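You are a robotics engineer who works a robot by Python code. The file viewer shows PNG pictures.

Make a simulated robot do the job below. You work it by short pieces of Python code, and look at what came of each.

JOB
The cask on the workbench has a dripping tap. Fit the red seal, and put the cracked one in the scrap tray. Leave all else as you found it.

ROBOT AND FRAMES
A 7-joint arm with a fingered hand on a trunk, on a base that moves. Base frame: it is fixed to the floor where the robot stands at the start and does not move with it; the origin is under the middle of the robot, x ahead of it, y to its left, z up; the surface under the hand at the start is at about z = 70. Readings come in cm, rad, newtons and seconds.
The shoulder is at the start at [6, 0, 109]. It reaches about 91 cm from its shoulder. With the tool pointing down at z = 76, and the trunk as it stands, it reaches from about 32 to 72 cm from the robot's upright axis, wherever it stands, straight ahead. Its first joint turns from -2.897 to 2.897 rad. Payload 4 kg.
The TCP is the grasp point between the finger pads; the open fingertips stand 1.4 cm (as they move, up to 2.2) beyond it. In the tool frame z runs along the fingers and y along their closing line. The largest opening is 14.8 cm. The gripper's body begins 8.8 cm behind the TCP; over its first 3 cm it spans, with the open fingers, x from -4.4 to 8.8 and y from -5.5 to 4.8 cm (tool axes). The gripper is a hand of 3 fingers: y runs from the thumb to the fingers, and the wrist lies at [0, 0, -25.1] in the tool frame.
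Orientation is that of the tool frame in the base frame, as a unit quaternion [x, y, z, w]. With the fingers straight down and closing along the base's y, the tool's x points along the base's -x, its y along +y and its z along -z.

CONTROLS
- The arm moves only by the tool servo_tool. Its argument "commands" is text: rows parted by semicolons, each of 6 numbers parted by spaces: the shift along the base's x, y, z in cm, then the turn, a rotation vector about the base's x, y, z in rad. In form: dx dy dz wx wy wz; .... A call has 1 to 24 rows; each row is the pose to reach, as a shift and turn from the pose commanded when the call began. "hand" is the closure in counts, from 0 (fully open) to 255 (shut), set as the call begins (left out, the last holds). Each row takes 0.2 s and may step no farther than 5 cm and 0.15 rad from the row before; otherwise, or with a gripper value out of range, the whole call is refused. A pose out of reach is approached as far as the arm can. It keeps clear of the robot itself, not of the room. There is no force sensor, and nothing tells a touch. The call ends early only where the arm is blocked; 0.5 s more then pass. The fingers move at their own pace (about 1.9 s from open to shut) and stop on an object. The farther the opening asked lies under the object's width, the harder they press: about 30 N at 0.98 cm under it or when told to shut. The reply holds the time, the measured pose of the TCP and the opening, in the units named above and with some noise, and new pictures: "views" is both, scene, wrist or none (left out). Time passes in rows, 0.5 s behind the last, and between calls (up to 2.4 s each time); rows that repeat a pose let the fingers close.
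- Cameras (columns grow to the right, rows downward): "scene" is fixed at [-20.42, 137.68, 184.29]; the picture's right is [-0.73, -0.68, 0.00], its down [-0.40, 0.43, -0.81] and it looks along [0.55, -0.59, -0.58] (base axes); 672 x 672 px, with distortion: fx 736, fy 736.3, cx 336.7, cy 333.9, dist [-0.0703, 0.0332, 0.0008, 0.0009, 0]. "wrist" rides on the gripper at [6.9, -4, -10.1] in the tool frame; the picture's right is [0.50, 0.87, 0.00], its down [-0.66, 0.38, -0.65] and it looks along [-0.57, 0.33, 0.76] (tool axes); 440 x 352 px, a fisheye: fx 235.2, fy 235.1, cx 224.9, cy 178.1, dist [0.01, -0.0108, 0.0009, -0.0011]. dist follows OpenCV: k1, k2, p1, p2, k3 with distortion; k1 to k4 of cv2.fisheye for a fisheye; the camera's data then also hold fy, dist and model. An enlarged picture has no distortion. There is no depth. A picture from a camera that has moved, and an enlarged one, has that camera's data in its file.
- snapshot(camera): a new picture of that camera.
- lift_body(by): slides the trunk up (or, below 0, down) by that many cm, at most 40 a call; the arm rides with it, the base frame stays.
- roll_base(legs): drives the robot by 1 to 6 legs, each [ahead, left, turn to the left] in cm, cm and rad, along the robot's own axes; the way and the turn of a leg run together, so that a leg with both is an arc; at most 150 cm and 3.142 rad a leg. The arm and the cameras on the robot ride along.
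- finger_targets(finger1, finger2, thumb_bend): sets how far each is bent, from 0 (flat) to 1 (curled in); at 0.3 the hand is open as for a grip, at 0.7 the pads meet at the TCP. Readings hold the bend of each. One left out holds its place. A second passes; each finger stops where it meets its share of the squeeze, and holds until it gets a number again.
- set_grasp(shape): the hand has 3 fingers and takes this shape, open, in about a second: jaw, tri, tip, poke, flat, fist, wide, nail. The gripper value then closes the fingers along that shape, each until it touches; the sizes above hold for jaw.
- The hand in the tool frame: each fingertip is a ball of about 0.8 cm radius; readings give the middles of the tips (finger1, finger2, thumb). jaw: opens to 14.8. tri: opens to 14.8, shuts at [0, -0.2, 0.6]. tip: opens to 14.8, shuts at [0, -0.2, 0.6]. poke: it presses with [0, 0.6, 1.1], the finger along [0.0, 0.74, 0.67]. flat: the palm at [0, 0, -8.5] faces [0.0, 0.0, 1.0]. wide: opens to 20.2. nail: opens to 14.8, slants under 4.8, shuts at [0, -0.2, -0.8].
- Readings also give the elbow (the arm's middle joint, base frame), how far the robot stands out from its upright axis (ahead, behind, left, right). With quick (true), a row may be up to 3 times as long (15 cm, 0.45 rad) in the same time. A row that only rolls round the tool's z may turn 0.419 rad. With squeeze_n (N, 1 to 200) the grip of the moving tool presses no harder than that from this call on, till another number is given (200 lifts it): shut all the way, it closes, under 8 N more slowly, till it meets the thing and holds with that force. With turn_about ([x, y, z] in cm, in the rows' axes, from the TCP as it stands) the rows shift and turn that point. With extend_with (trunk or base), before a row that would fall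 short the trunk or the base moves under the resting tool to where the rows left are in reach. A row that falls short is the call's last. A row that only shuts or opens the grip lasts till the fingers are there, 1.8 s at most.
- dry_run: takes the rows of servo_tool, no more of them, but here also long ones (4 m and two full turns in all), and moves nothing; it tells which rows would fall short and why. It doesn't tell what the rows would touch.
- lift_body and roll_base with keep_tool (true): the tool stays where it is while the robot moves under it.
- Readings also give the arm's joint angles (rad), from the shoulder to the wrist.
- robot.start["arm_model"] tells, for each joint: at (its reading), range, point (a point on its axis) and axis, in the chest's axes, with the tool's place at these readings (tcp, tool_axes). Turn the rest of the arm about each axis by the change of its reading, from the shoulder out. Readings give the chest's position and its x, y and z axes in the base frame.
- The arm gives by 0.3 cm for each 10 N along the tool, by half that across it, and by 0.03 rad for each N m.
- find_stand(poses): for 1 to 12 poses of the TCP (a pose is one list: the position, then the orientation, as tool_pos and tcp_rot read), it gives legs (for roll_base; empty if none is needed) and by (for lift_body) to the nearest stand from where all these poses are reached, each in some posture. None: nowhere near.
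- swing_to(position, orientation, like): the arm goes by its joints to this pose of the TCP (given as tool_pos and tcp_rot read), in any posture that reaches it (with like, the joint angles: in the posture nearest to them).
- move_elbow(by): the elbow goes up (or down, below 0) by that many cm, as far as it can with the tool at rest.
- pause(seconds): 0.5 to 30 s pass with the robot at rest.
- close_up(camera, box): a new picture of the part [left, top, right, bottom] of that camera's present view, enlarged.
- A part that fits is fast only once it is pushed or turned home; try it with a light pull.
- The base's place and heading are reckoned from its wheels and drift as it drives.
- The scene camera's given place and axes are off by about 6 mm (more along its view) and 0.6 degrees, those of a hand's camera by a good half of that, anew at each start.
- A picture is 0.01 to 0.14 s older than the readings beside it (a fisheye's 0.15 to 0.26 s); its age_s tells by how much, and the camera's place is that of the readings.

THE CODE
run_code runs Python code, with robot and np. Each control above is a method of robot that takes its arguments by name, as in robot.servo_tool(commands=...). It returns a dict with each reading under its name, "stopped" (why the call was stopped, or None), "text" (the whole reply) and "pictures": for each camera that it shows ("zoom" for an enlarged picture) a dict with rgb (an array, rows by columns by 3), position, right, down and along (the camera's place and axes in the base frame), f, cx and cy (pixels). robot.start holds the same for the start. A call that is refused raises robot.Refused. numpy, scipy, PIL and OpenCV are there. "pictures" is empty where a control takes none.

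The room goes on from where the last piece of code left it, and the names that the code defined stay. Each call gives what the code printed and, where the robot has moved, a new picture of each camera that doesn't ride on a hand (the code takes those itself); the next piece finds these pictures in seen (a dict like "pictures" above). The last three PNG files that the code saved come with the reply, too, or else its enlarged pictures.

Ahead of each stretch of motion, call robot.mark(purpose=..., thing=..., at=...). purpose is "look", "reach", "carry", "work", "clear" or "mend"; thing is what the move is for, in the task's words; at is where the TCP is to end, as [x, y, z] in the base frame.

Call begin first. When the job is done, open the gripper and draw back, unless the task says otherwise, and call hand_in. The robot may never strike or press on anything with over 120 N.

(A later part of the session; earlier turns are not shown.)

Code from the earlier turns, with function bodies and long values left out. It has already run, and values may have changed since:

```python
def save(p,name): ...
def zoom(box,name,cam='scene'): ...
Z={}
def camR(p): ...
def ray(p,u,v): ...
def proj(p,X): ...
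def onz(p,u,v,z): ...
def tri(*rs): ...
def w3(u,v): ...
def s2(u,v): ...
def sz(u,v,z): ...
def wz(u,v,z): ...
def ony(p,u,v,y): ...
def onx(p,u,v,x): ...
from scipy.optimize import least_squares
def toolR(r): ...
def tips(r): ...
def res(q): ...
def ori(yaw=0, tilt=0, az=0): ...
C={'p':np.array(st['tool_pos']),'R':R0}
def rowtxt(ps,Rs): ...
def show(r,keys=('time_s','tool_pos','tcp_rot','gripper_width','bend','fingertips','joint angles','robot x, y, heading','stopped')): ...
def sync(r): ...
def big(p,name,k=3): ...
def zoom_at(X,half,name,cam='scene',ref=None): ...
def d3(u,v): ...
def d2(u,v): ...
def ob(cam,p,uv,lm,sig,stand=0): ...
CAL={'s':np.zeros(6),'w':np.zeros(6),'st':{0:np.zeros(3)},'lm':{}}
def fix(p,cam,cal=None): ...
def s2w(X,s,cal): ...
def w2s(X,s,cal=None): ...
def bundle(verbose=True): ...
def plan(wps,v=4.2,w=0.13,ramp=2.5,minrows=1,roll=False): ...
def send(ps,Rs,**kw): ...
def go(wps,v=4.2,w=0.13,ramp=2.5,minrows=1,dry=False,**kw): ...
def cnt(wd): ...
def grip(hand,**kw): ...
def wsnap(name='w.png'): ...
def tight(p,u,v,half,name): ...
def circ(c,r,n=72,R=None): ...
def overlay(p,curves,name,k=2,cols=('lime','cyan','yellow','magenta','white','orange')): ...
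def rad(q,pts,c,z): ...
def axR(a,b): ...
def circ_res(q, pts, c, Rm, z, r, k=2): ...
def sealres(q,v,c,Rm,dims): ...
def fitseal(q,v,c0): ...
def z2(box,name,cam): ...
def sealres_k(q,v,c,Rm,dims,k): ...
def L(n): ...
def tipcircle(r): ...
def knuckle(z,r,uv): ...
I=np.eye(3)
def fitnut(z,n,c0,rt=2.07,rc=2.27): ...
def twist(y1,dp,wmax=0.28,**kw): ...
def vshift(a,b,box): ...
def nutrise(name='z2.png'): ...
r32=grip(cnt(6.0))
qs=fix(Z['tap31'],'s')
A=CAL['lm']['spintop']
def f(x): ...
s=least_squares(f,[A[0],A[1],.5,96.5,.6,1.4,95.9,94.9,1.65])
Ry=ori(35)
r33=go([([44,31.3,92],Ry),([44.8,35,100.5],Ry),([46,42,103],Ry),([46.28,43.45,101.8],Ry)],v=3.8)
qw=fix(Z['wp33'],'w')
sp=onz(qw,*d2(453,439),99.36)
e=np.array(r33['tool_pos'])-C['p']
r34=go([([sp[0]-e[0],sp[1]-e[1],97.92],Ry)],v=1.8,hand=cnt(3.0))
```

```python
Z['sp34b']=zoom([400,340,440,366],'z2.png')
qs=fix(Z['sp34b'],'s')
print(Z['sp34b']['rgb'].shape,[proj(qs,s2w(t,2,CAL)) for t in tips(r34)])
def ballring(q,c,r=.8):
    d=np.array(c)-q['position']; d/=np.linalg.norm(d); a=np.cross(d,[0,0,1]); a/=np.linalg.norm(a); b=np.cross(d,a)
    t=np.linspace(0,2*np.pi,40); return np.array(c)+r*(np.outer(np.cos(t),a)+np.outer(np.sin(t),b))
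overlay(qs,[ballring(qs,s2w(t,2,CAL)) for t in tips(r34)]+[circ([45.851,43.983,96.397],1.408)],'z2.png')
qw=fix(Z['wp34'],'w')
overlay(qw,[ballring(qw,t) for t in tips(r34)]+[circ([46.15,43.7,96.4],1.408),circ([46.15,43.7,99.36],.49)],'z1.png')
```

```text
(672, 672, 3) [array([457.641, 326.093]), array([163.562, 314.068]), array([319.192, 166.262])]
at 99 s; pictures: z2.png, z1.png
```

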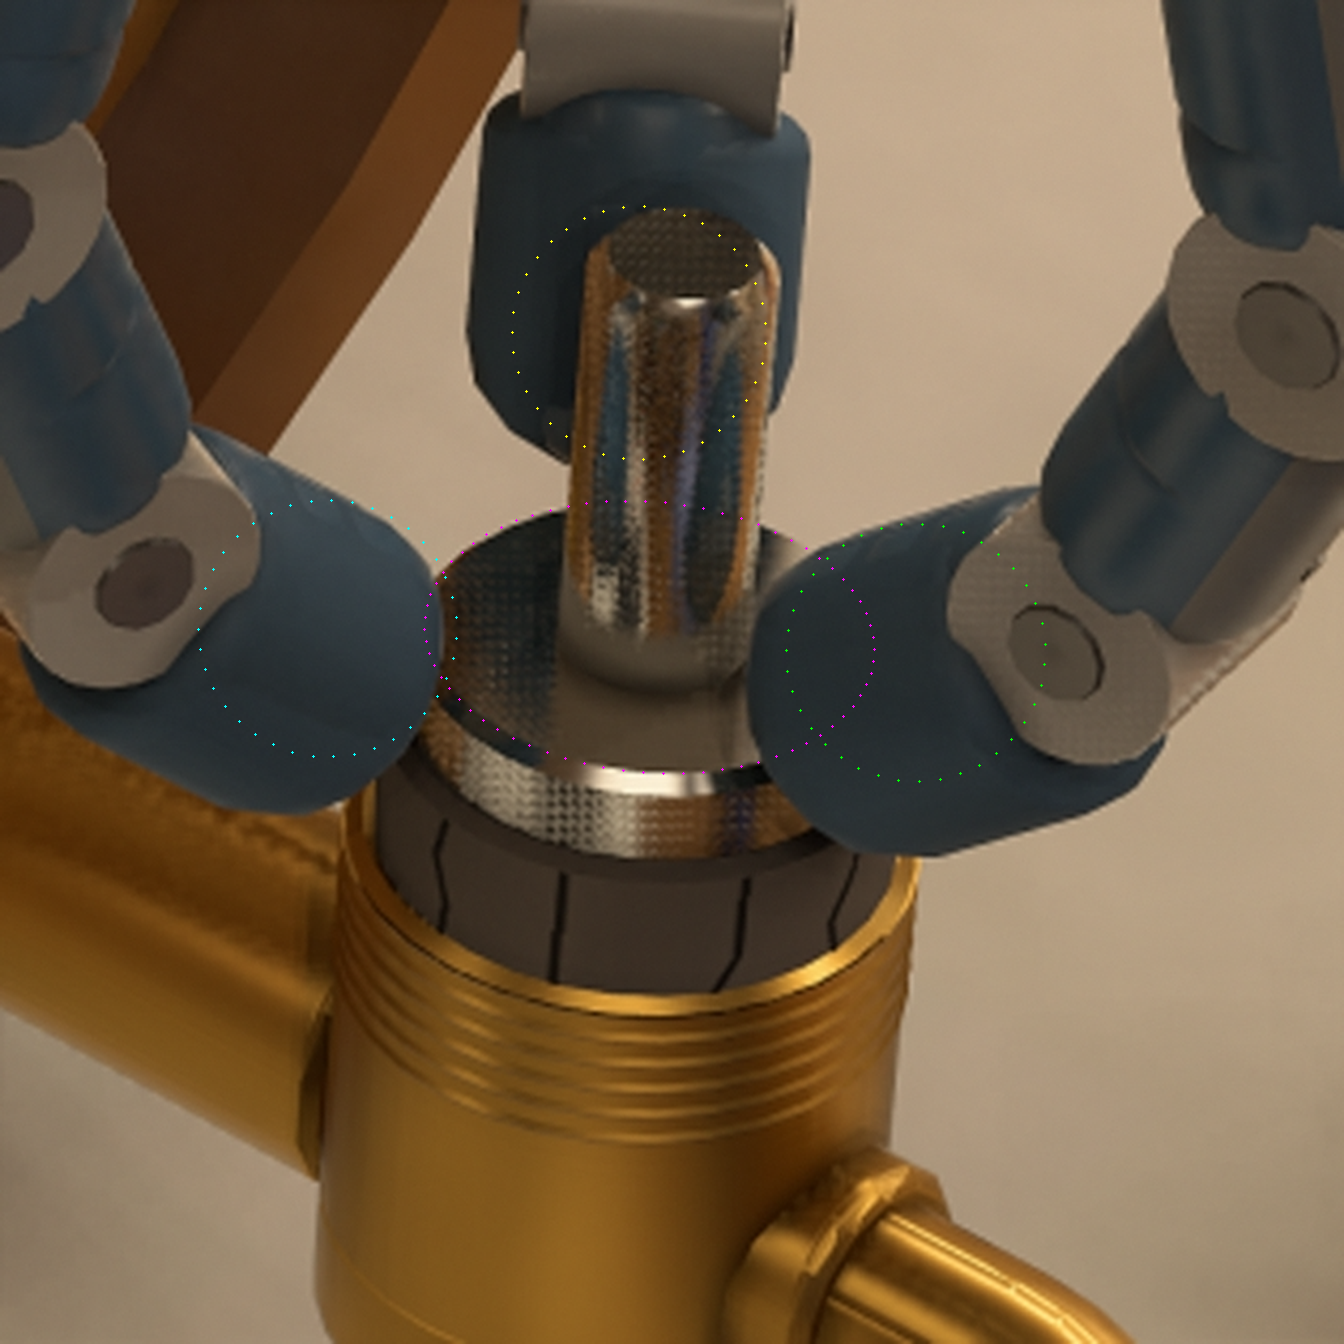

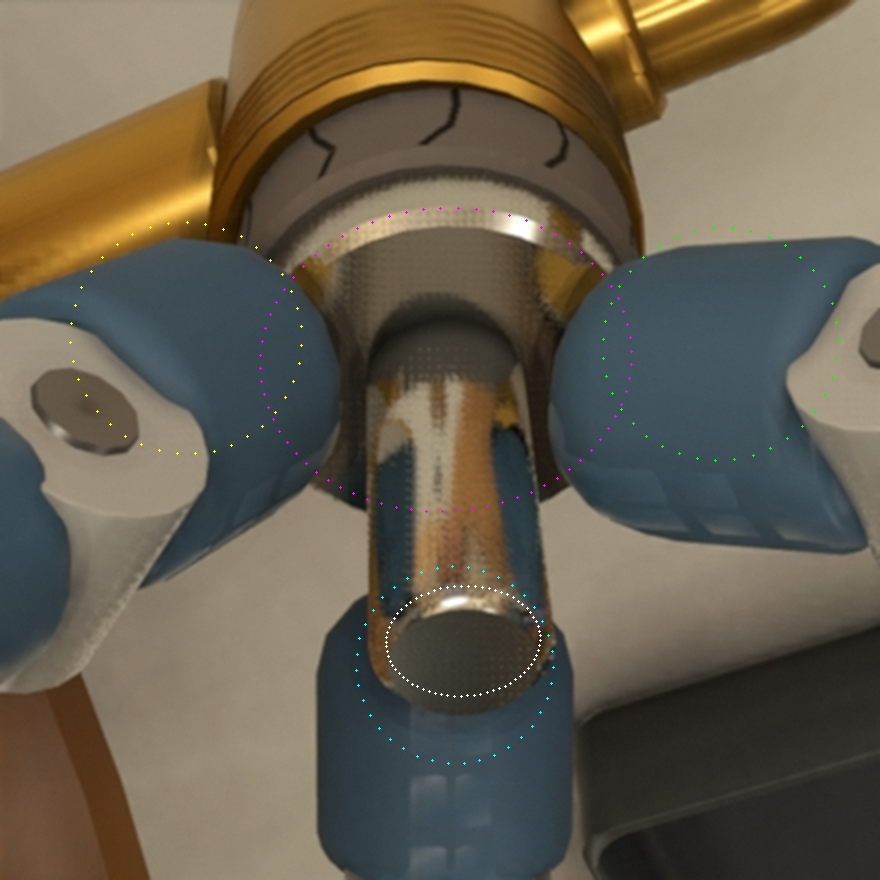

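```python
r35=send([C['p']+[-.12,-.36,.3]],[Ry])
r36=grip(255,squeeze_n=20); print(tipcircle(r36))
Z['wp36']=z2([180,110,290,220],'z1.png','wrist')
Z['sp36']=zoom([392,325,448,381],'z2.png')
```

```text
rows 1 err [ 0.013  0.252 -0.16 ] [-0.002 -0.001  0.005]
time_s 100.2 | tool_pos [46.22, 43.69, 98.06] | tcp_rot [-0.303, 0.953, -0.001, 0.0] | gripper_width 2.95 | bend [0.62, 0.62, 0.62] | fingertips [[2.08, 1.17, 0.61], [-1.98, 1.1, 0.56], [0.06, -2.34, 0.63]] | joint angles [0.396, 0.159, 0.211, 2.133, -0.042, 0.853, -2.349] | robot x, y, heading [5.2, 50.88, -0.008] | stopped None | 
rows 1 err [ 0.023  0.232 -0.12 ] [-0.002 -0.001  0.005]
time_s 101.7 | tool_pos [46.23, 43.67, 98.1] | tcp_rot [-0.303, 0.953, -0.001, 0.0] | gripper_width 0.51 | bend [0.68, 0.68, 0.69] | fingertips [[0.95, 0.52, 0.48], [-0.96, 0.59, 0.59], [0.03, -0.88, 0.59]] | joint angles [0.396, 0.157, 0.211, 2.133, -0.042, 0.853, -2.349] | robot x, y, heading [5.2, 50.87, -0.008] | stopped None | 
[46.157 43.807  1.036 97.547]
at 102 s; pictures: scene, z1.png, z2.png
```

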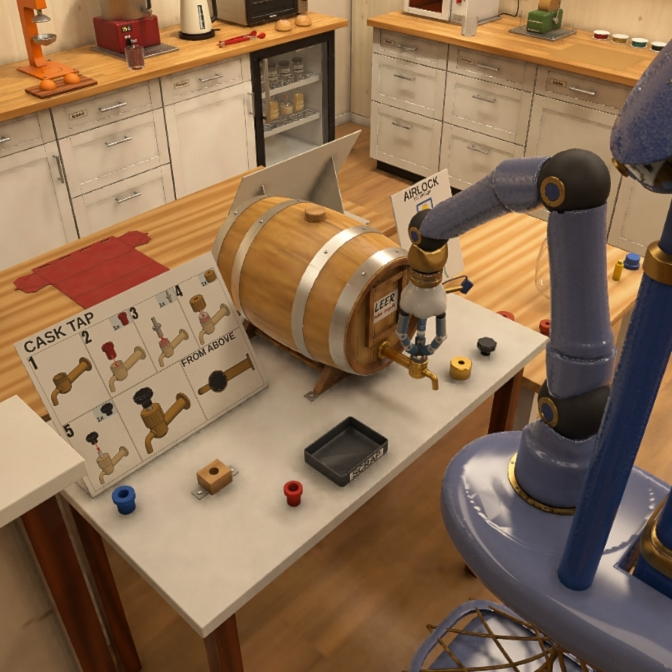

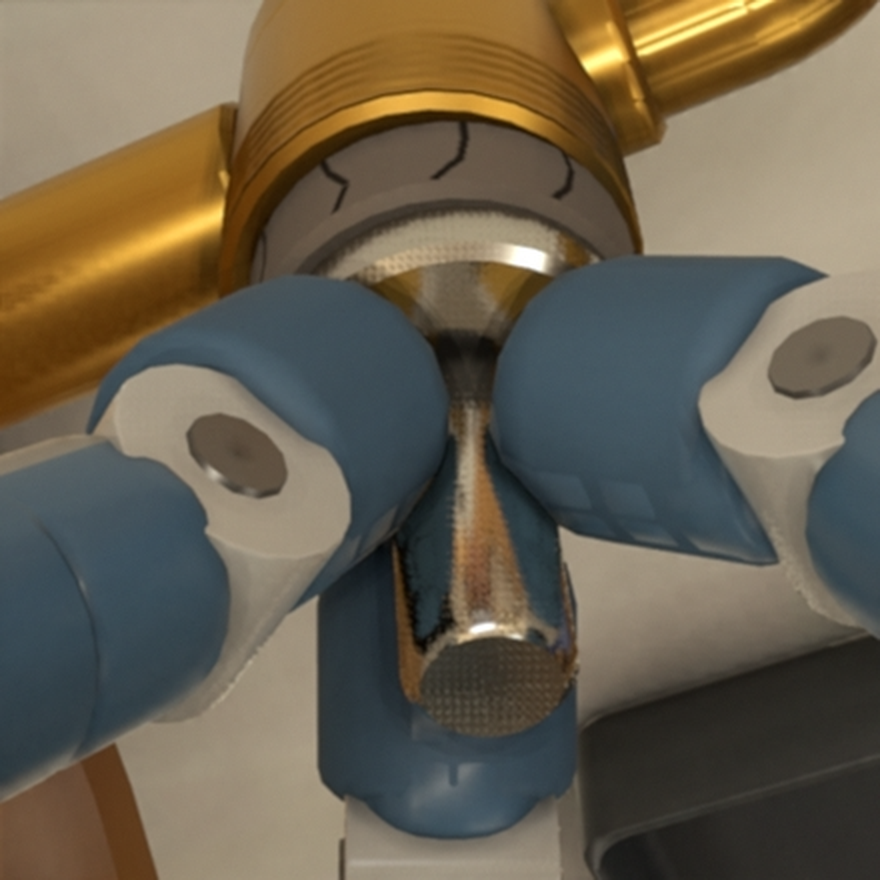

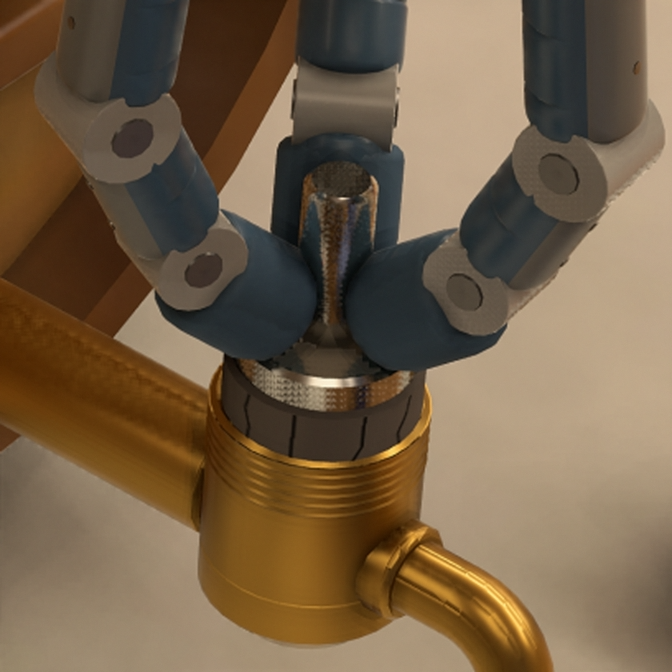

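```python
robot.mark(purpose='carry',thing='tap spindle',at=[58,86.6,90.2])
p0=C['p'].copy()
r37=send([p0+[0,-.05,d] for d in (.3,.8,1.6,2.6,3.7,4.6,5.0)],[Ry]*7)
Z['wp37']=z2([180,100,290,210],'z1.png','wrist')
Z['sp37']=zoom([392,308,452,368],'z2.png')
```

```text
rows 7 err [-0.097  0.002  0.02 ] [ 0.001 -0.002  0.005]
time_s 103.4 | tool_pos [46.11, 43.39, 103.24] | tcp_rot [-0.303, 0.953, 0.0, 0.001] | gripper_width 0.57 | bend [0.68, 0.68, 0.69] | fingertips [[0.95, 0.52, 0.48], [-0.96, 0.59, 0.59], [0.03, -0.88, 0.59]] | joint angles [0.403, 0.075, 0.209, 2.054, -0.016, 1.011, -2.375] | robot x, y, heading [5.2, 50.88, -0.008] | stopped None |
at 103 s; pictures: scene, z1.png, z2.png
```

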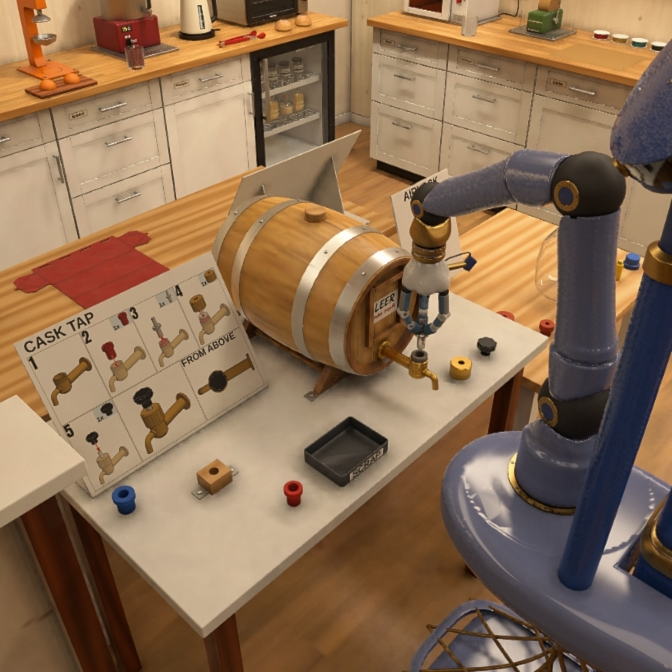

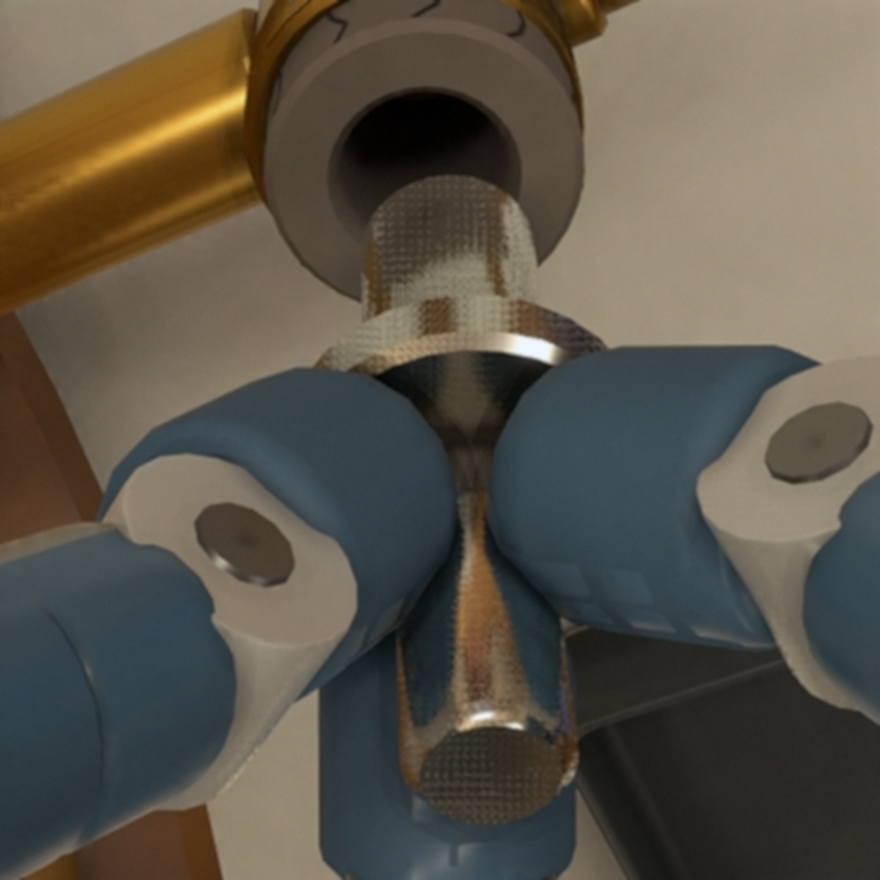

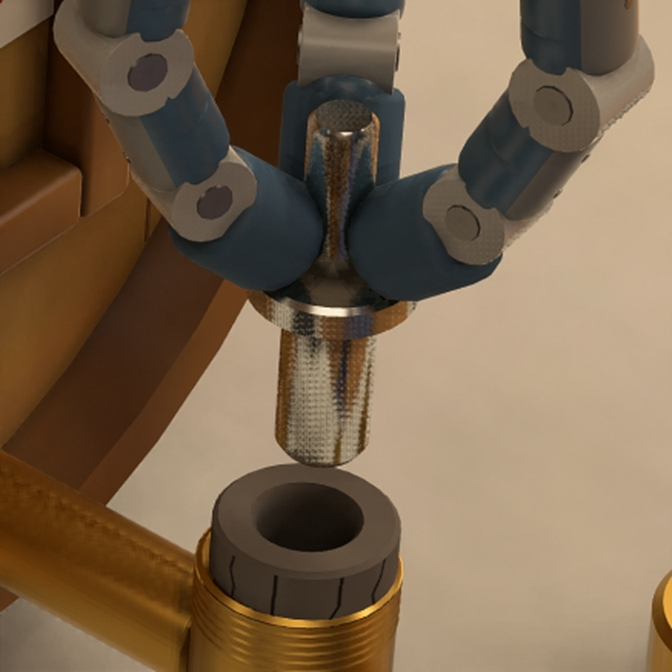

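```python
Z['blk']=zoom([190,452,240,502],'z3.png')
H=L('hole'); print(H)
r38=go([([46.2,54,103.4],Ry),([49,68,102],Ry),([56.3,83.5,97.5],Ry),([H[0],H[1],94.2],Ry)],v=4.2,ramp=3)
Z['wp38']=z2([180,90,290,200],'z1.png','wrist')
Z['sp38']=zoom([180,420,252,492],'z2.png')
```

```text
[58.007 86.654 87.824]
rows 14 err [-0.007  0.066  0.02 ] [-0.003  0.001  0.005]
time_s 106.7 | tool_pos [58.0, 86.72, 94.22] | tcp_rot [-0.303, 0.953, -0.001, -0.001] | gripper_width 0.57 | bend [0.68, 0.68, 0.69] | fingertips [[0.95, 0.52, 0.48], [-1.03, 0.53, 0.61], [0.03, -0.88, 0.59]] | joint angles [-0.445, 0.885, 0.419, 1.117, -0.344, 1.204, -1.342] | robot x, y, heading [5.2, 50.87, -0.008] | stopped None |
at 107 s; pictures: scene, z3.png, z1.png, z2.png
```

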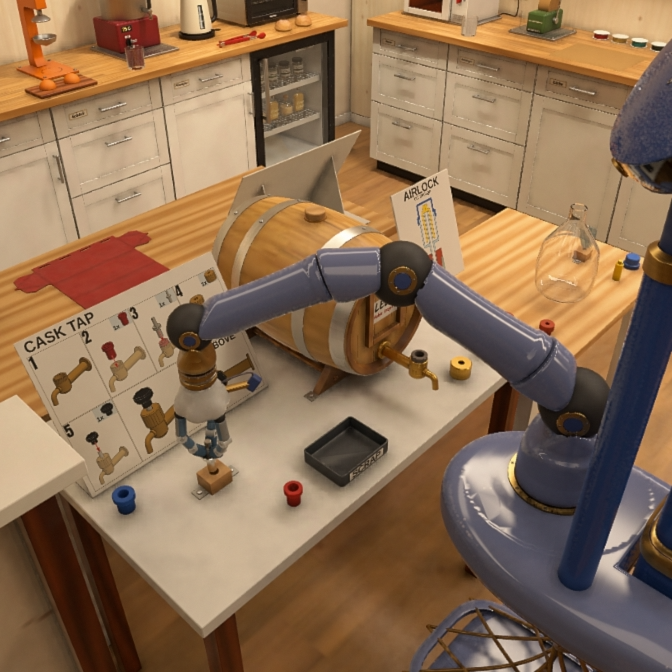

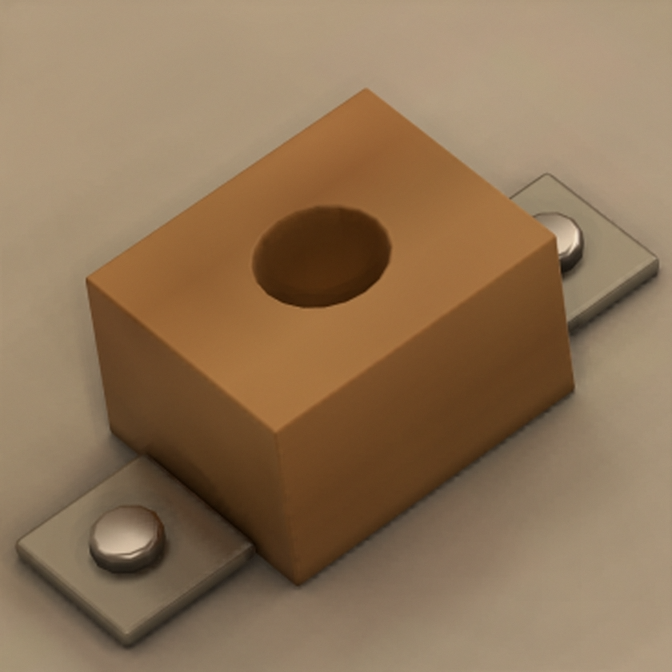

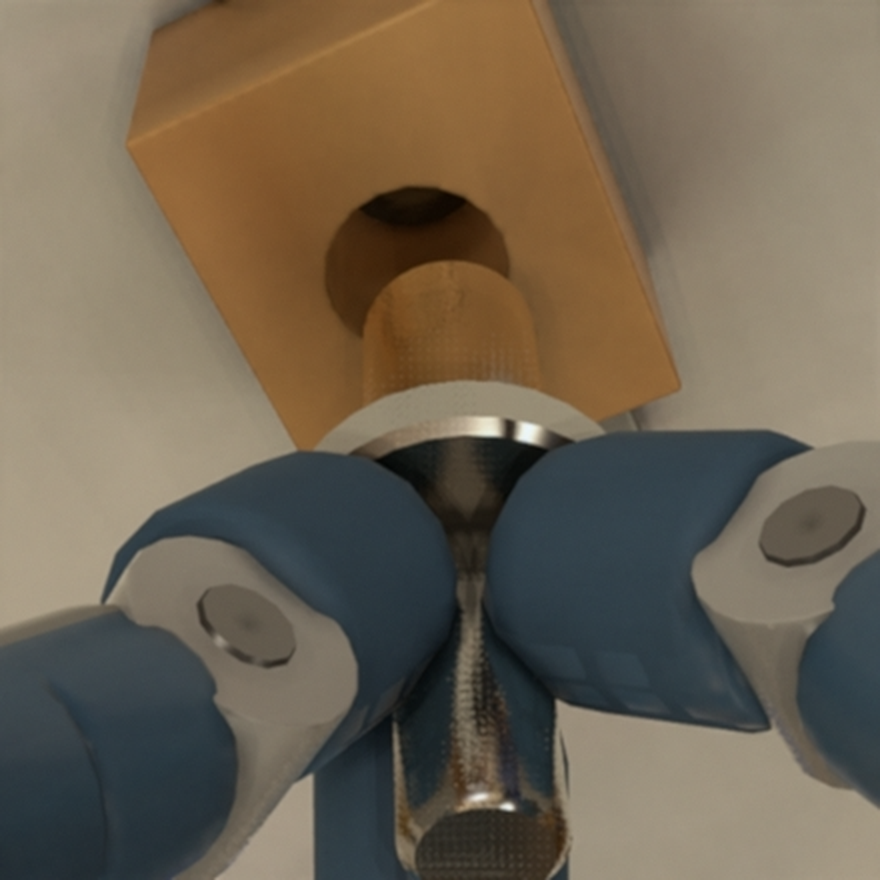

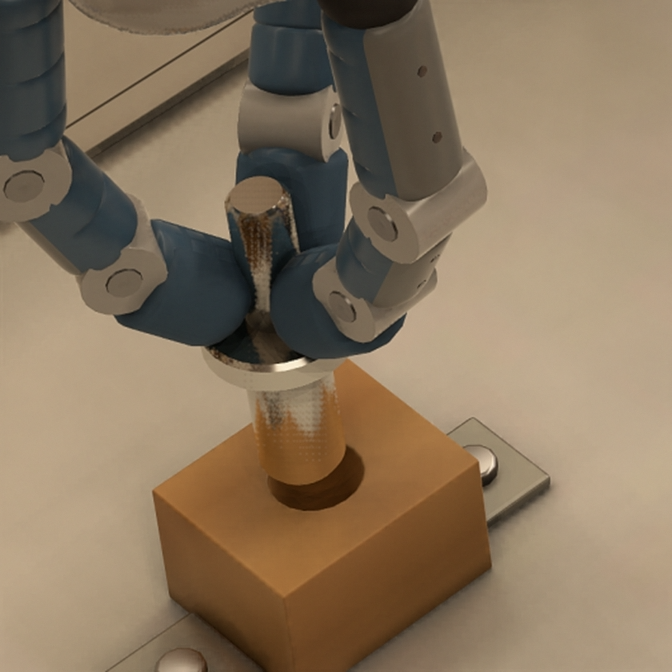

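```python
def cr(q,pts,c,Rm,z,r):   # world-agnostic: c in stand-2 frame
    if q['rgb'].shape[0]==672: return circ_res(q,pts,s2w(c,2,CAL),Rm,z,r,1)/1.0
    return circ_res(q,pts,c,Rm,z,r,2)/2.0
def pr(q,uv,X):
    if q['rgb'].shape[0]==672: return proj(q,s2w(X,2,CAL))-uv
    return ((proj(q,X)+.5)*2-.5-uv)/2
qw=fix(Z['wp38'],'w');qs=fix(Z['sp38'],'s');qb=fix(Z['blk'],'s')
hw=[(325,272),(345,218),(415,186),(480,205),(509,265),(340,320),(362,338)]
hs=[(252,265),(275,224),(330,205),(375,220),(392,248),(365,292),(315,307),(270,293)]
s=least_squares(lambda x:np.r_[cr(qw,hw,x[:3],I,0,x[3]),cr(qb,hs,x[:3],I,0,x[3])],[58,86.6,87.9,.9]); print('hole',s.x,np.abs(s.fun).max()); Hh=s.x
sw=dict(bot=[(368,320),(395,280),(448,260),(500,275),(530,315)],col=[(325,438),(380,398),(465,380),(545,392),(600,428)],top=(488,859))
ss=dict(bot=[(262,460),(280,479),(305,485),(330,475),(345,450)],col=[(207,358),(235,382),(275,390),(320,381)],top=(258,194))
def spres(q,v,c,Rm,Lb,rl):
    return np.r_[cr(q,v['bot'],c,Rm,-Lb,rl),cr(q,v['col'],c,Rm,-3.57,1.5),pr(q,v['top'],c)]
s=least_squares(lambda x:np.r_[spres(qw,sw,x[:3],axR(*x[3:5]),x[5],x[6]),spres(qs,ss,x[:3],axR(*x[3:5]),x[5],x[6])],[58,86.7,95.5,0,0,6.5,.78]); print('spindle',s.x,np.abs(s.fun).max())
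Rm=axR(*s.x[3:5]); tipb=s.x[:3]-s.x[5]*Rm[:,2]; colc=s.x[:3]-3.57*Rm[:,2]; print('tip',tipb,'collar',colc,'axis',Rm[:,2],'shift',Hh[:3]-tipb)
SPL,SPR=s.x[5:7]
```

```text
hole [57.939 86.692 87.902  0.916] 2.1774369692346474
spindle [57.828 87.141 95.712 -0.023  0.01   6.849  0.794] 3.729671962252098
tip [57.761 86.984 88.865] collar [57.793 87.059 92.143] axis [0.01  0.023 1.   ] shift [ 0.178 -0.292 -0.964]
at 107 s; pictures: none, as the robot has not moved
```

```python
s=least_squares(lambda x:cr(qw,[(362,212),(390,224),(420,226),(450,217),(465,205)],Hh[:3],I,-x[0],Hh[3]),[2.6]); print('depth',s.x,s.fun); HD=s.x[0]
p0=C['p'].copy()
r39=send([p0+[.12,-.25,-.3],p0+[.18,-.36,-.65]],[Ry]*2)
Z['wp39']=z2([180,90,290,200],'z1.png','wrist')
Z['sp39']=zoom([180,420,252,492],'z2.png')
d=np.array(r39['tool_pos'])-r38['tool_pos']; print(d)
def ovl(z,cam,curves,name):
    q=fix(z,cam)
    if cam=='s': curves=[np.array([s2w(X,2,CAL) for X in np.atleast_2d(c)]) for c in curves]
    overlay(q,curves,name)
cv=[circ(Hh[:3],Hh[3]),circ([Hh[0],Hh[1],tipb[2]+d[2]],SPR)]
ovl(Z['wp39'],'w',cv,'z1.png');ovl(Z['sp39'],'s',cv,'z2.png')
```

```text
depth [2.863] [ 0.005 -0.242  0.016  0.392 -0.182]
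rows 2 err [-0.007  0.116  0.08 ] [-0.002 -0.001  0.005]
time_s 107.6 | tool_pos [58.18, 86.41, 93.63] | tcp_rot [-0.303, 0.953, -0.001, 0.0] | gripper_width 0.57 | bend [0.68, 0.68, 0.69] | fingertips [[0.95, 0.52, 0.48], [-0.96, 0.62, 0.56], [0.03, -0.88, 0.59]] | joint angles [-0.436, 0.887, 0.417, 1.138, -0.346, 1.182, -1.346] | robot x, y, heading [5.2, 50.88, -0.008] | stopped None | 
[ 0.18 -0.31 -0.59]
at 108 s; pictures: scene, z1.png, z2.png
```

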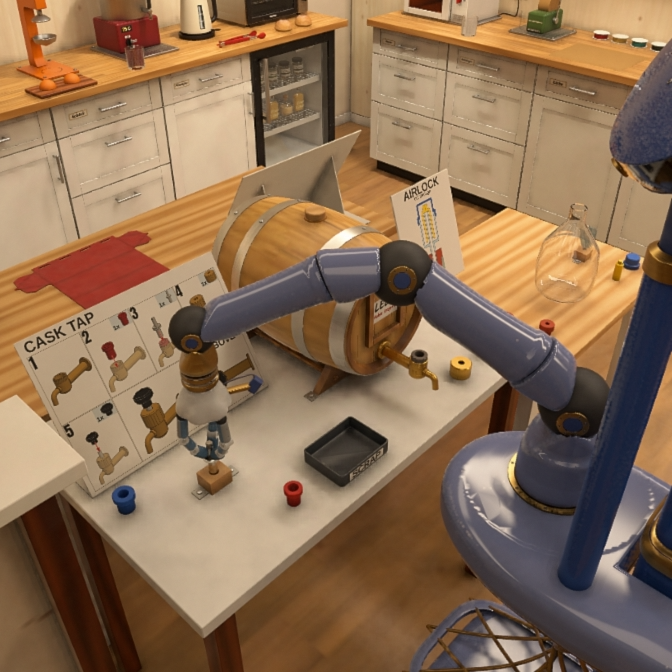

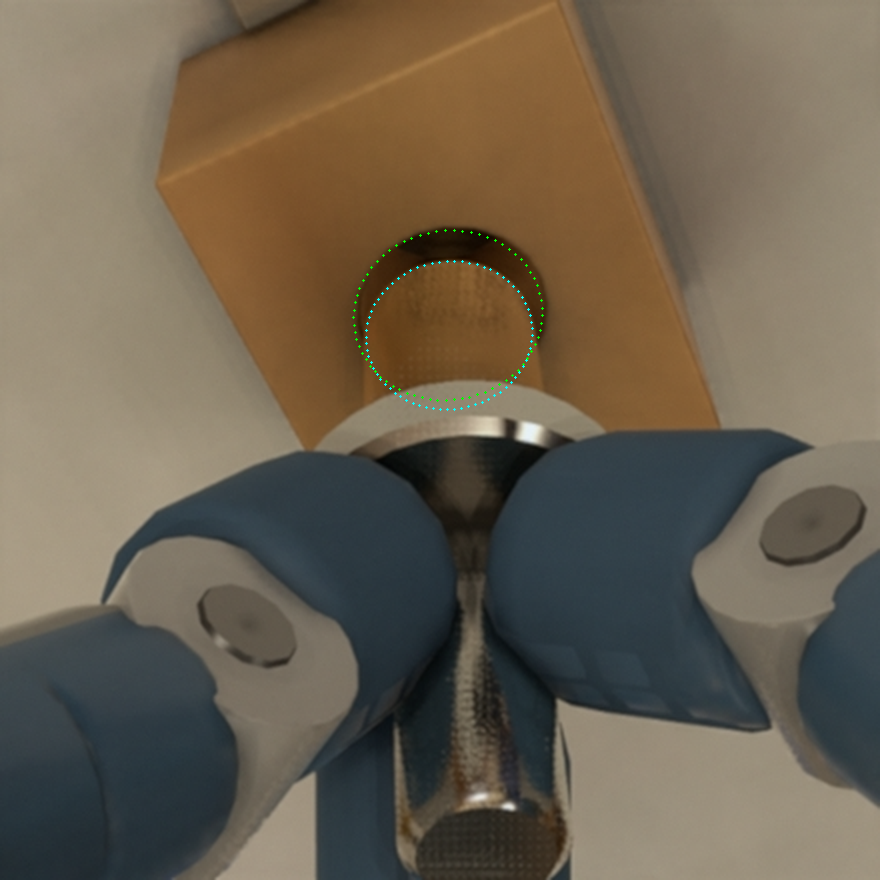

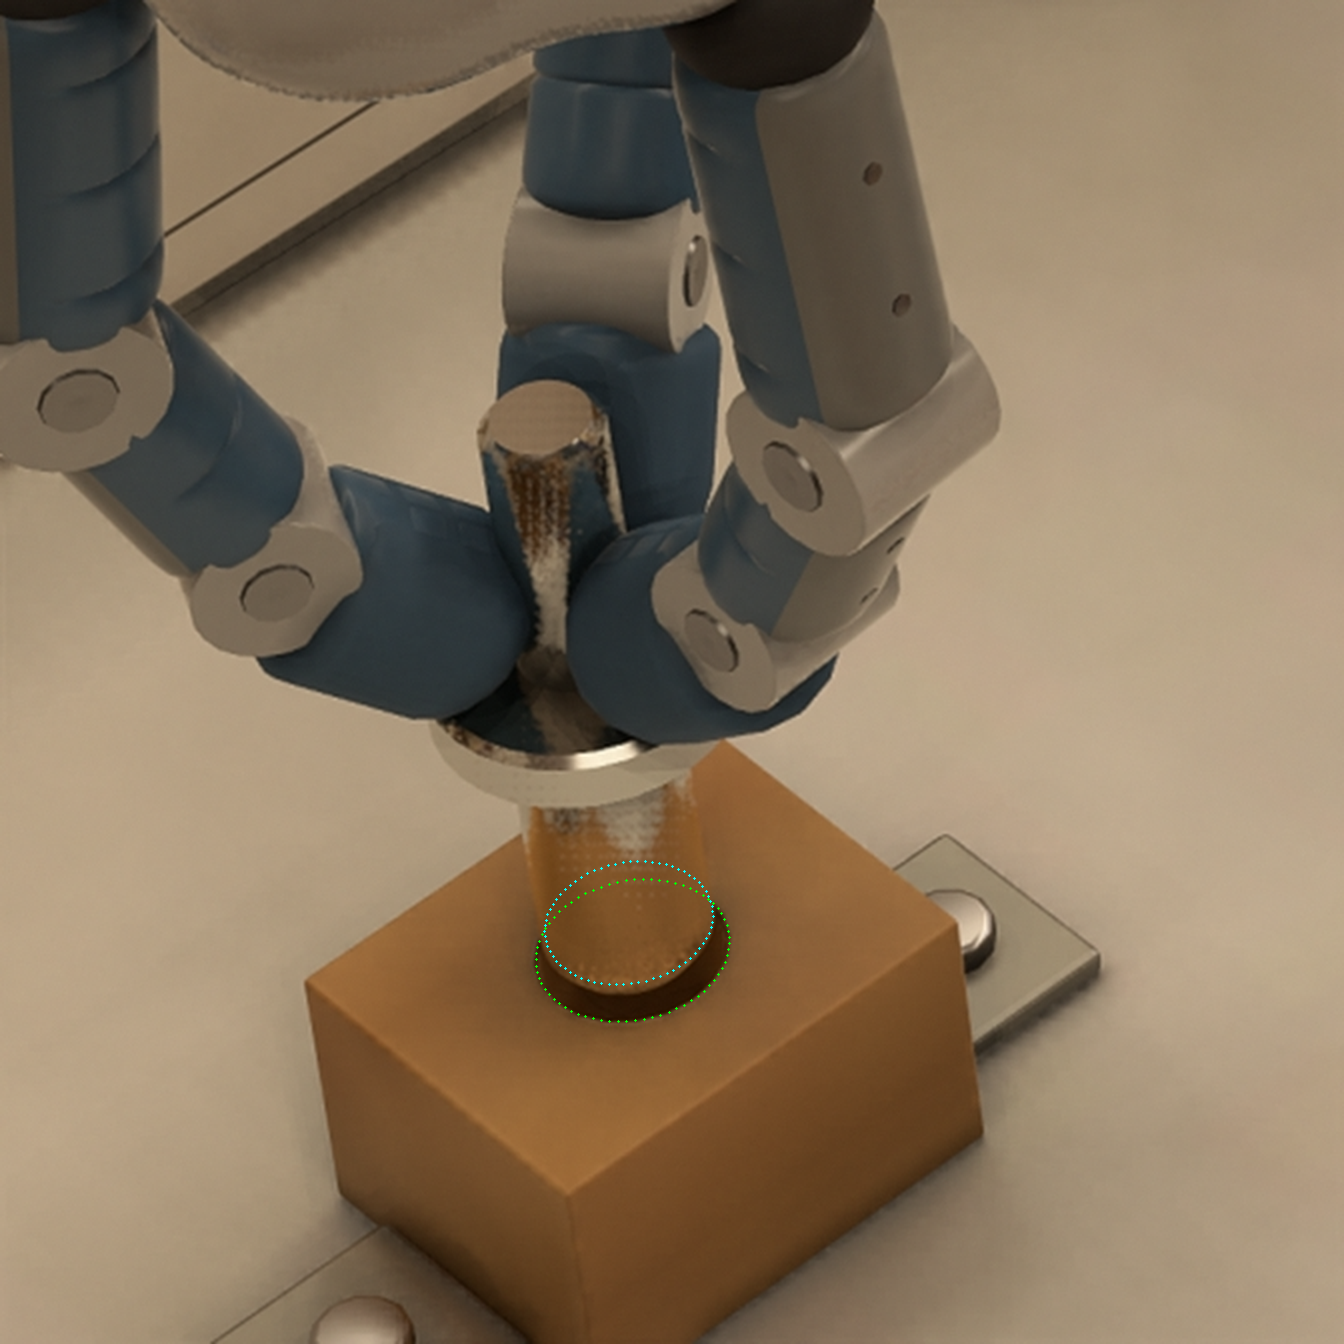

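```python
p0=C['p'].copy()
r40=send([p0+[.01*k,-.01*k,-d] for k,d in enumerate((.3,.7,1.3,2.0,2.6,3.0,3.2))],[Ry]*7)
Z['wp40']=z2([180,90,290,200],'z1.png','wrist')
Z['sp40']=zoom([180,430,252,502],'z2.png')
```

```text
rows 7 err [-0.177  0.136  0.21 ] [ 0.001 -0.002  0.005]
time_s 109.1 | tool_pos [58.07, 86.37, 90.56] | tcp_rot [-0.303, 0.953, 0.0, 0.001] | gripper_width 0.58 | bend [0.69, 0.69, 0.69] | fingertips [[0.95, 0.52, 0.48], [-1.04, 0.48, 0.52], [0.03, -0.88, 0.59]] | joint angles [-0.438, 0.927, 0.407, 1.162, -0.36, 1.117, -1.337] | robot x, y, heading [5.2, 50.88, -0.008] | stopped None |
at 109 s; pictures: scene, z1.png, z2.png
```

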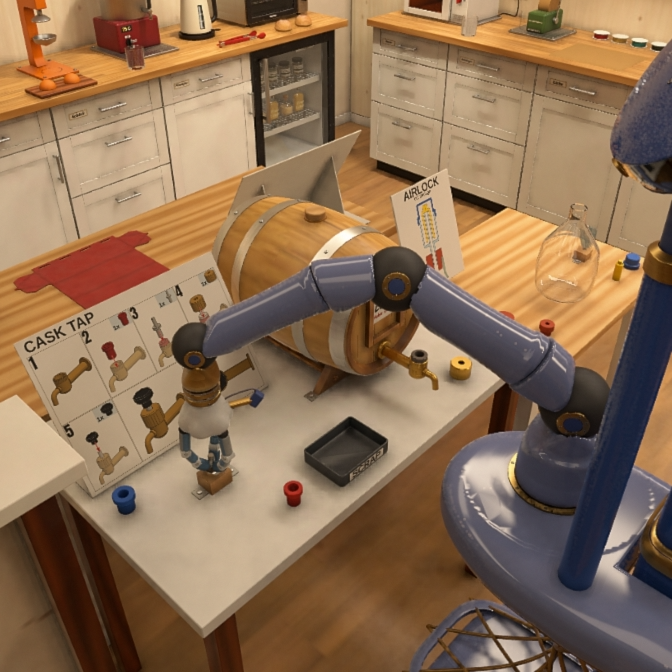

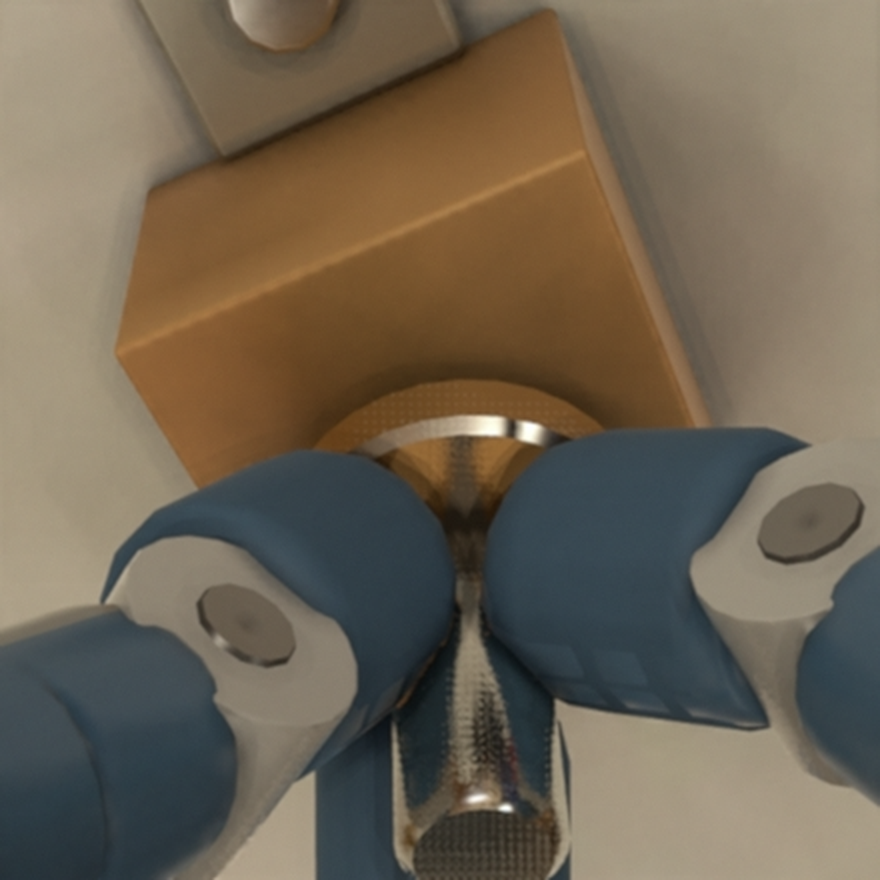

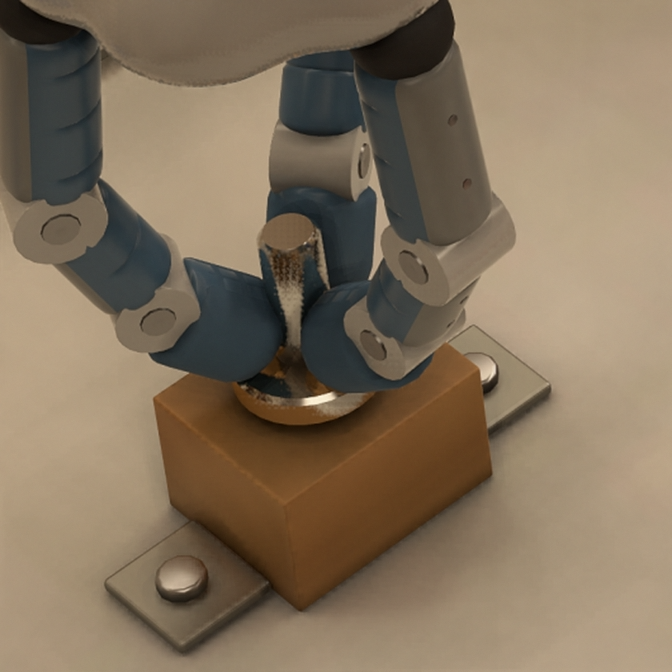

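```python
robot.mark(purpose='clear',thing='tap spindle',at=[57.5,85.5,95])
r41=grip(cnt(5.2)); spindlespot=np.array(r41['tool_pos']); spindlecmd=C['p'].copy()
Z['sp41']=zoom([180,430,252,502],'z3.png')
Z['wp41']=z2([180,90,290,200],'z1.png','wrist')
robot.mark(purpose='reach',thing='cracked seal',at=[46.2,43.6,96.2])
p0=C['p'].copy()
r42=go([(p0+[0,-.2,4],Ry),([52,73,100.5],Ry),([46.5,57,101.5],Ry),([46.2,45,100.8],Ry),([46.25,43.45,99.2],Ry)],v=4.2,ramp=3)
Z['wo42']=z2([180,90,290,200],'z1.png','wrist')
Z['so42']=zoom([392,325,448,381],'z2.png')
```

```text
rows 1 err [-0.067  0.226 -0.04 ] [-0.002 -0.001  0.005]
time_s 110.8 | tool_pos [58.18, 86.46, 90.31] | tcp_rot [-0.303, 0.953, -0.001, 0.0] | gripper_width 5.22 | bend [0.56, 0.56, 0.56] | fingertips [[2.99, 1.63, 0.63], [-3.03, 1.7, 0.52], [0.0, -3.4, 0.53]] | joint angles [-0.44, 0.93, 0.405, 1.162, -0.36, 1.114, -1.337] | robot x, y, heading [5.2, 50.88, -0.008] | stopped None | 
rows 15 err [ 0.01  0.07 -0.34] [ 0.003 -0.001  0.005]
time_s 114.1 | tool_pos [46.26, 43.52, 98.86] | tcp_rot [-0.303, 0.953, 0.001, 0.001] | gripper_width 5.15 | bend [0.56, 0.56, 0.56] | fingertips [[2.99, 1.63, 0.63], [-3.03, 1.7, 0.52], [0.0, -3.4, 0.53]] | joint angles [0.433, 0.147, 0.248, 2.122, -0.042, 0.878, -2.349] | robot x, y, heading [5.2, 50.88, -0.008] | stopped None |
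at 114 s; pictures: scene, z3.png, z1.png, z2.png
```

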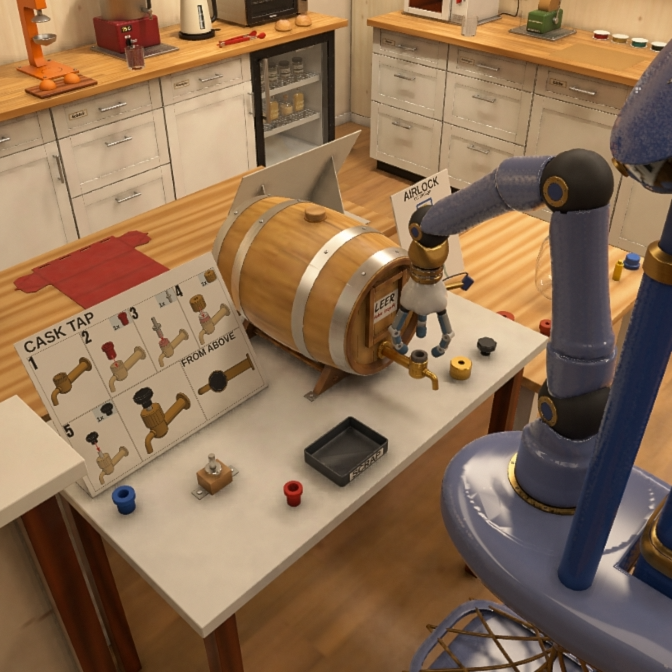

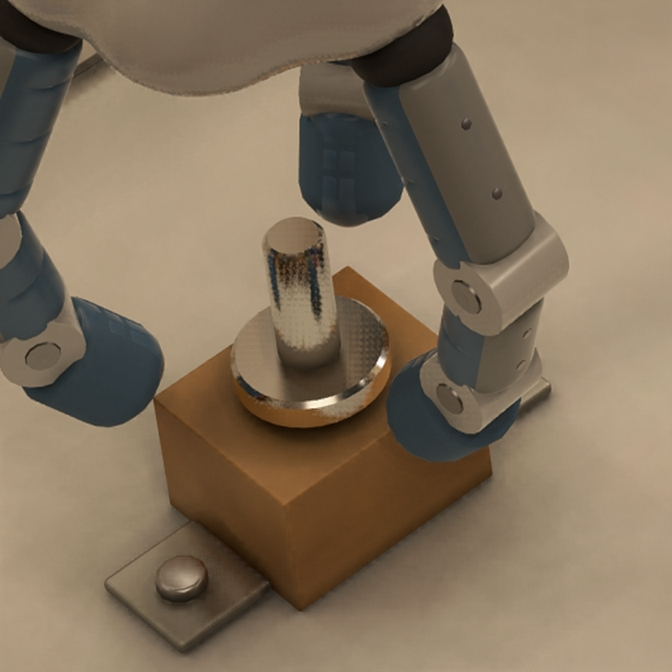

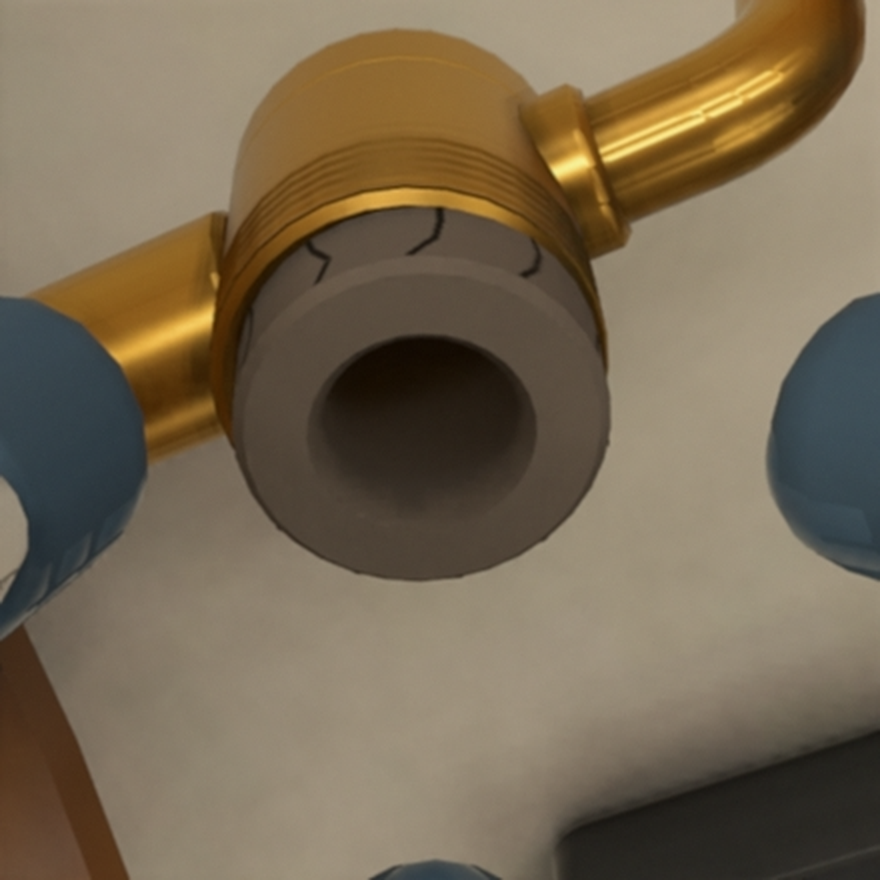

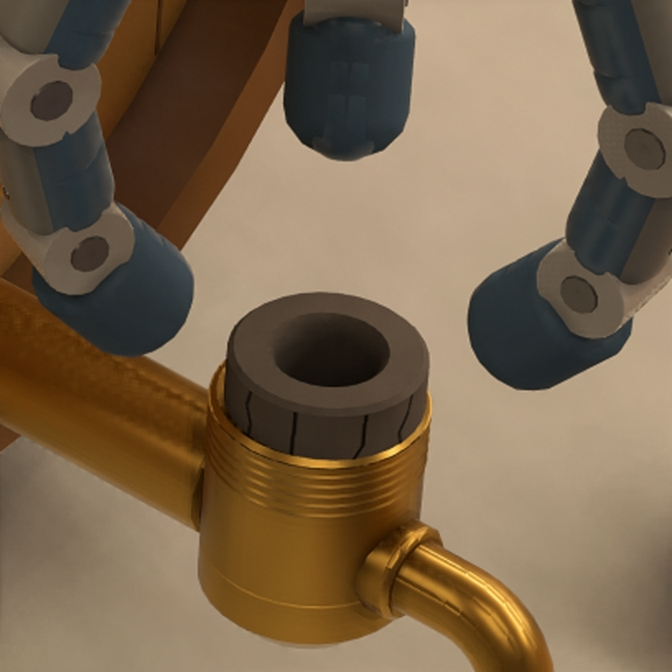

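```python
def ray2(q,u,v):
    if q['rgb'].shape[0]==672:
        o,d=ray(q,u,v); o2=w2s(o,2); return o2,w2s(o+d,2)-o2
    return ray(q,*d2(u,v))
qw=fix(Z['wo42'],'w');qs=fix(Z['so42'],'s')
B=[tri(ray2(qw,890,462),ray2(qs,520,336)),tri(ray2(qw,436,956),ray2(qs,142,303)),tri(ray2(qw,25,460),ray2(qs,348,112))]
for b,t in zip(B,tips(r42)): print(b,b[0]-t)
ow=dict(hole=[(307,430),(340,365),(425,335),(500,358),(537,428),(505,497),(420,526),(340,498)],low=[(275,262),(340,220),(420,206),(500,224),(555,262)],body=[(235,285),(300,221),(410,187),(500,205),(570,257)])
os_=dict(hole=[(274,348),(295,320),(332,313),(370,324),(390,352),(370,379),(332,387),(293,376)],low=[(226,415),(255,444),(320,460),(380,453),(420,422)],body=[(208,405),(240,446),(320,468),(390,456),(432,415)])
def f(x):
    c=x[:3]; cb=[x[7],x[8],x[2]]
    return np.concatenate([np.r_[cr(q,v['hole'],c,I,0,x[3]),cr(q,v['low'],c,I,-x[4],x[5]),cr(q,v['body'],cb,I,-x[4],x[6])] for q,v in((qw,ow),(qs,os_))])
s=least_squares(f,[46.2,43.6,95.8,1,1,1.65,1.83,46.2,43.6]); print(s.x,np.abs(s.fun).max()); OLD=s.x
```

```text
(array([42.597, 43.668, 97.976]), [0.15, 0.15]) [-0.282  0.542 -0.248]
(array([47.559, 47.091, 98.068]), [0.17, 0.17]) [-0.193  0.432 -0.282]
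(array([48.079, 40.946, 98.25 ]), [0.11, 0.11]) [-0.145  0.2   -0.075]
[46.199 43.507 95.656  0.972  1.053  1.627  1.835 46.284 43.553] 5.189396274093258
at 114 s; pictures: none, as the robot has not moved
```

```python
def shifted(q,dx):  # scene camera moved sideways by (right, down) cm
    q=dict(q); q['position']=q['position']+camR(q)@[dx[0],dx[1],0]; return q
tp42=tips(r42); bs=[(520,336),(142,303),(348,112)]; bw=[(890,462),(436,956),(25,460)]
print('wrist balls',[pr(qw,np.array(b),t)*2 for b,t in zip(bw,tp42)])
def f(x):
    q2=shifted(qs,x[9:11]); c=x[:3]; cb=[x[7],x[8],x[2]]
    return np.concatenate([np.r_[cr(q,v['hole'],c,I,0,x[3]),cr(q,v['low'],c,I,-x[4],x[5]),cr(q,v['body'],cb,I,-x[4],x[6])] for q,v in((qw,ow),(q2,os_))]+[pr(q2,np.array(b),t)/2 for b,t in zip(bs,tp42)])
s=least_squares(f,list(OLD)+[0,0]); print(s.x,np.abs(s.fun).max(),s.fun[-6:]*2); OLD2=s.x
```

```text
wrist balls [array([-35.398, -41.575]), array([-24.508, -12.756]), array([-23.926, -19.866])]
[46.162 43.318 96.024  0.959  1.024  1.621  1.832 46.248 43.39   0.133 -0.386] 7.172797660986902 [ -9.537 -14.192  -7.826 -14.346 -12.295   6.578]
at 114 s; pictures: none, as the robot has not moved
```

```python
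r43=go([([46.25,43.25,96.3],Ry)],v=1.5,hand=cnt(4.6))
Z['wo43']=z2([180,110,290,220],'z1.png','wrist')
Z['so43']=zoom([392,325,448,381],'z2.png')
```

```text
rows 2 err [-0.13  0.03 -0.15] [0.    0.    0.007]
time_s 115.0 | tool_pos [46.12, 43.28, 96.15] | tcp_rot [-0.304, 0.953, 0.0, 0.0] | gripper_width 4.19 | bend [0.61, 0.61, 0.59] | fingertips [[2.19, 1.32, 0.36], [-2.34, 1.2, 0.49], [0.04, -2.65, 0.52]] | joint angles [0.428, 0.199, 0.243, 2.155, -0.065, 0.792, -2.335] | robot x, y, heading [5.2, 50.88, -0.008] | stopped None |
at 115 s; pictures: scene, z1.png, z2.png
```

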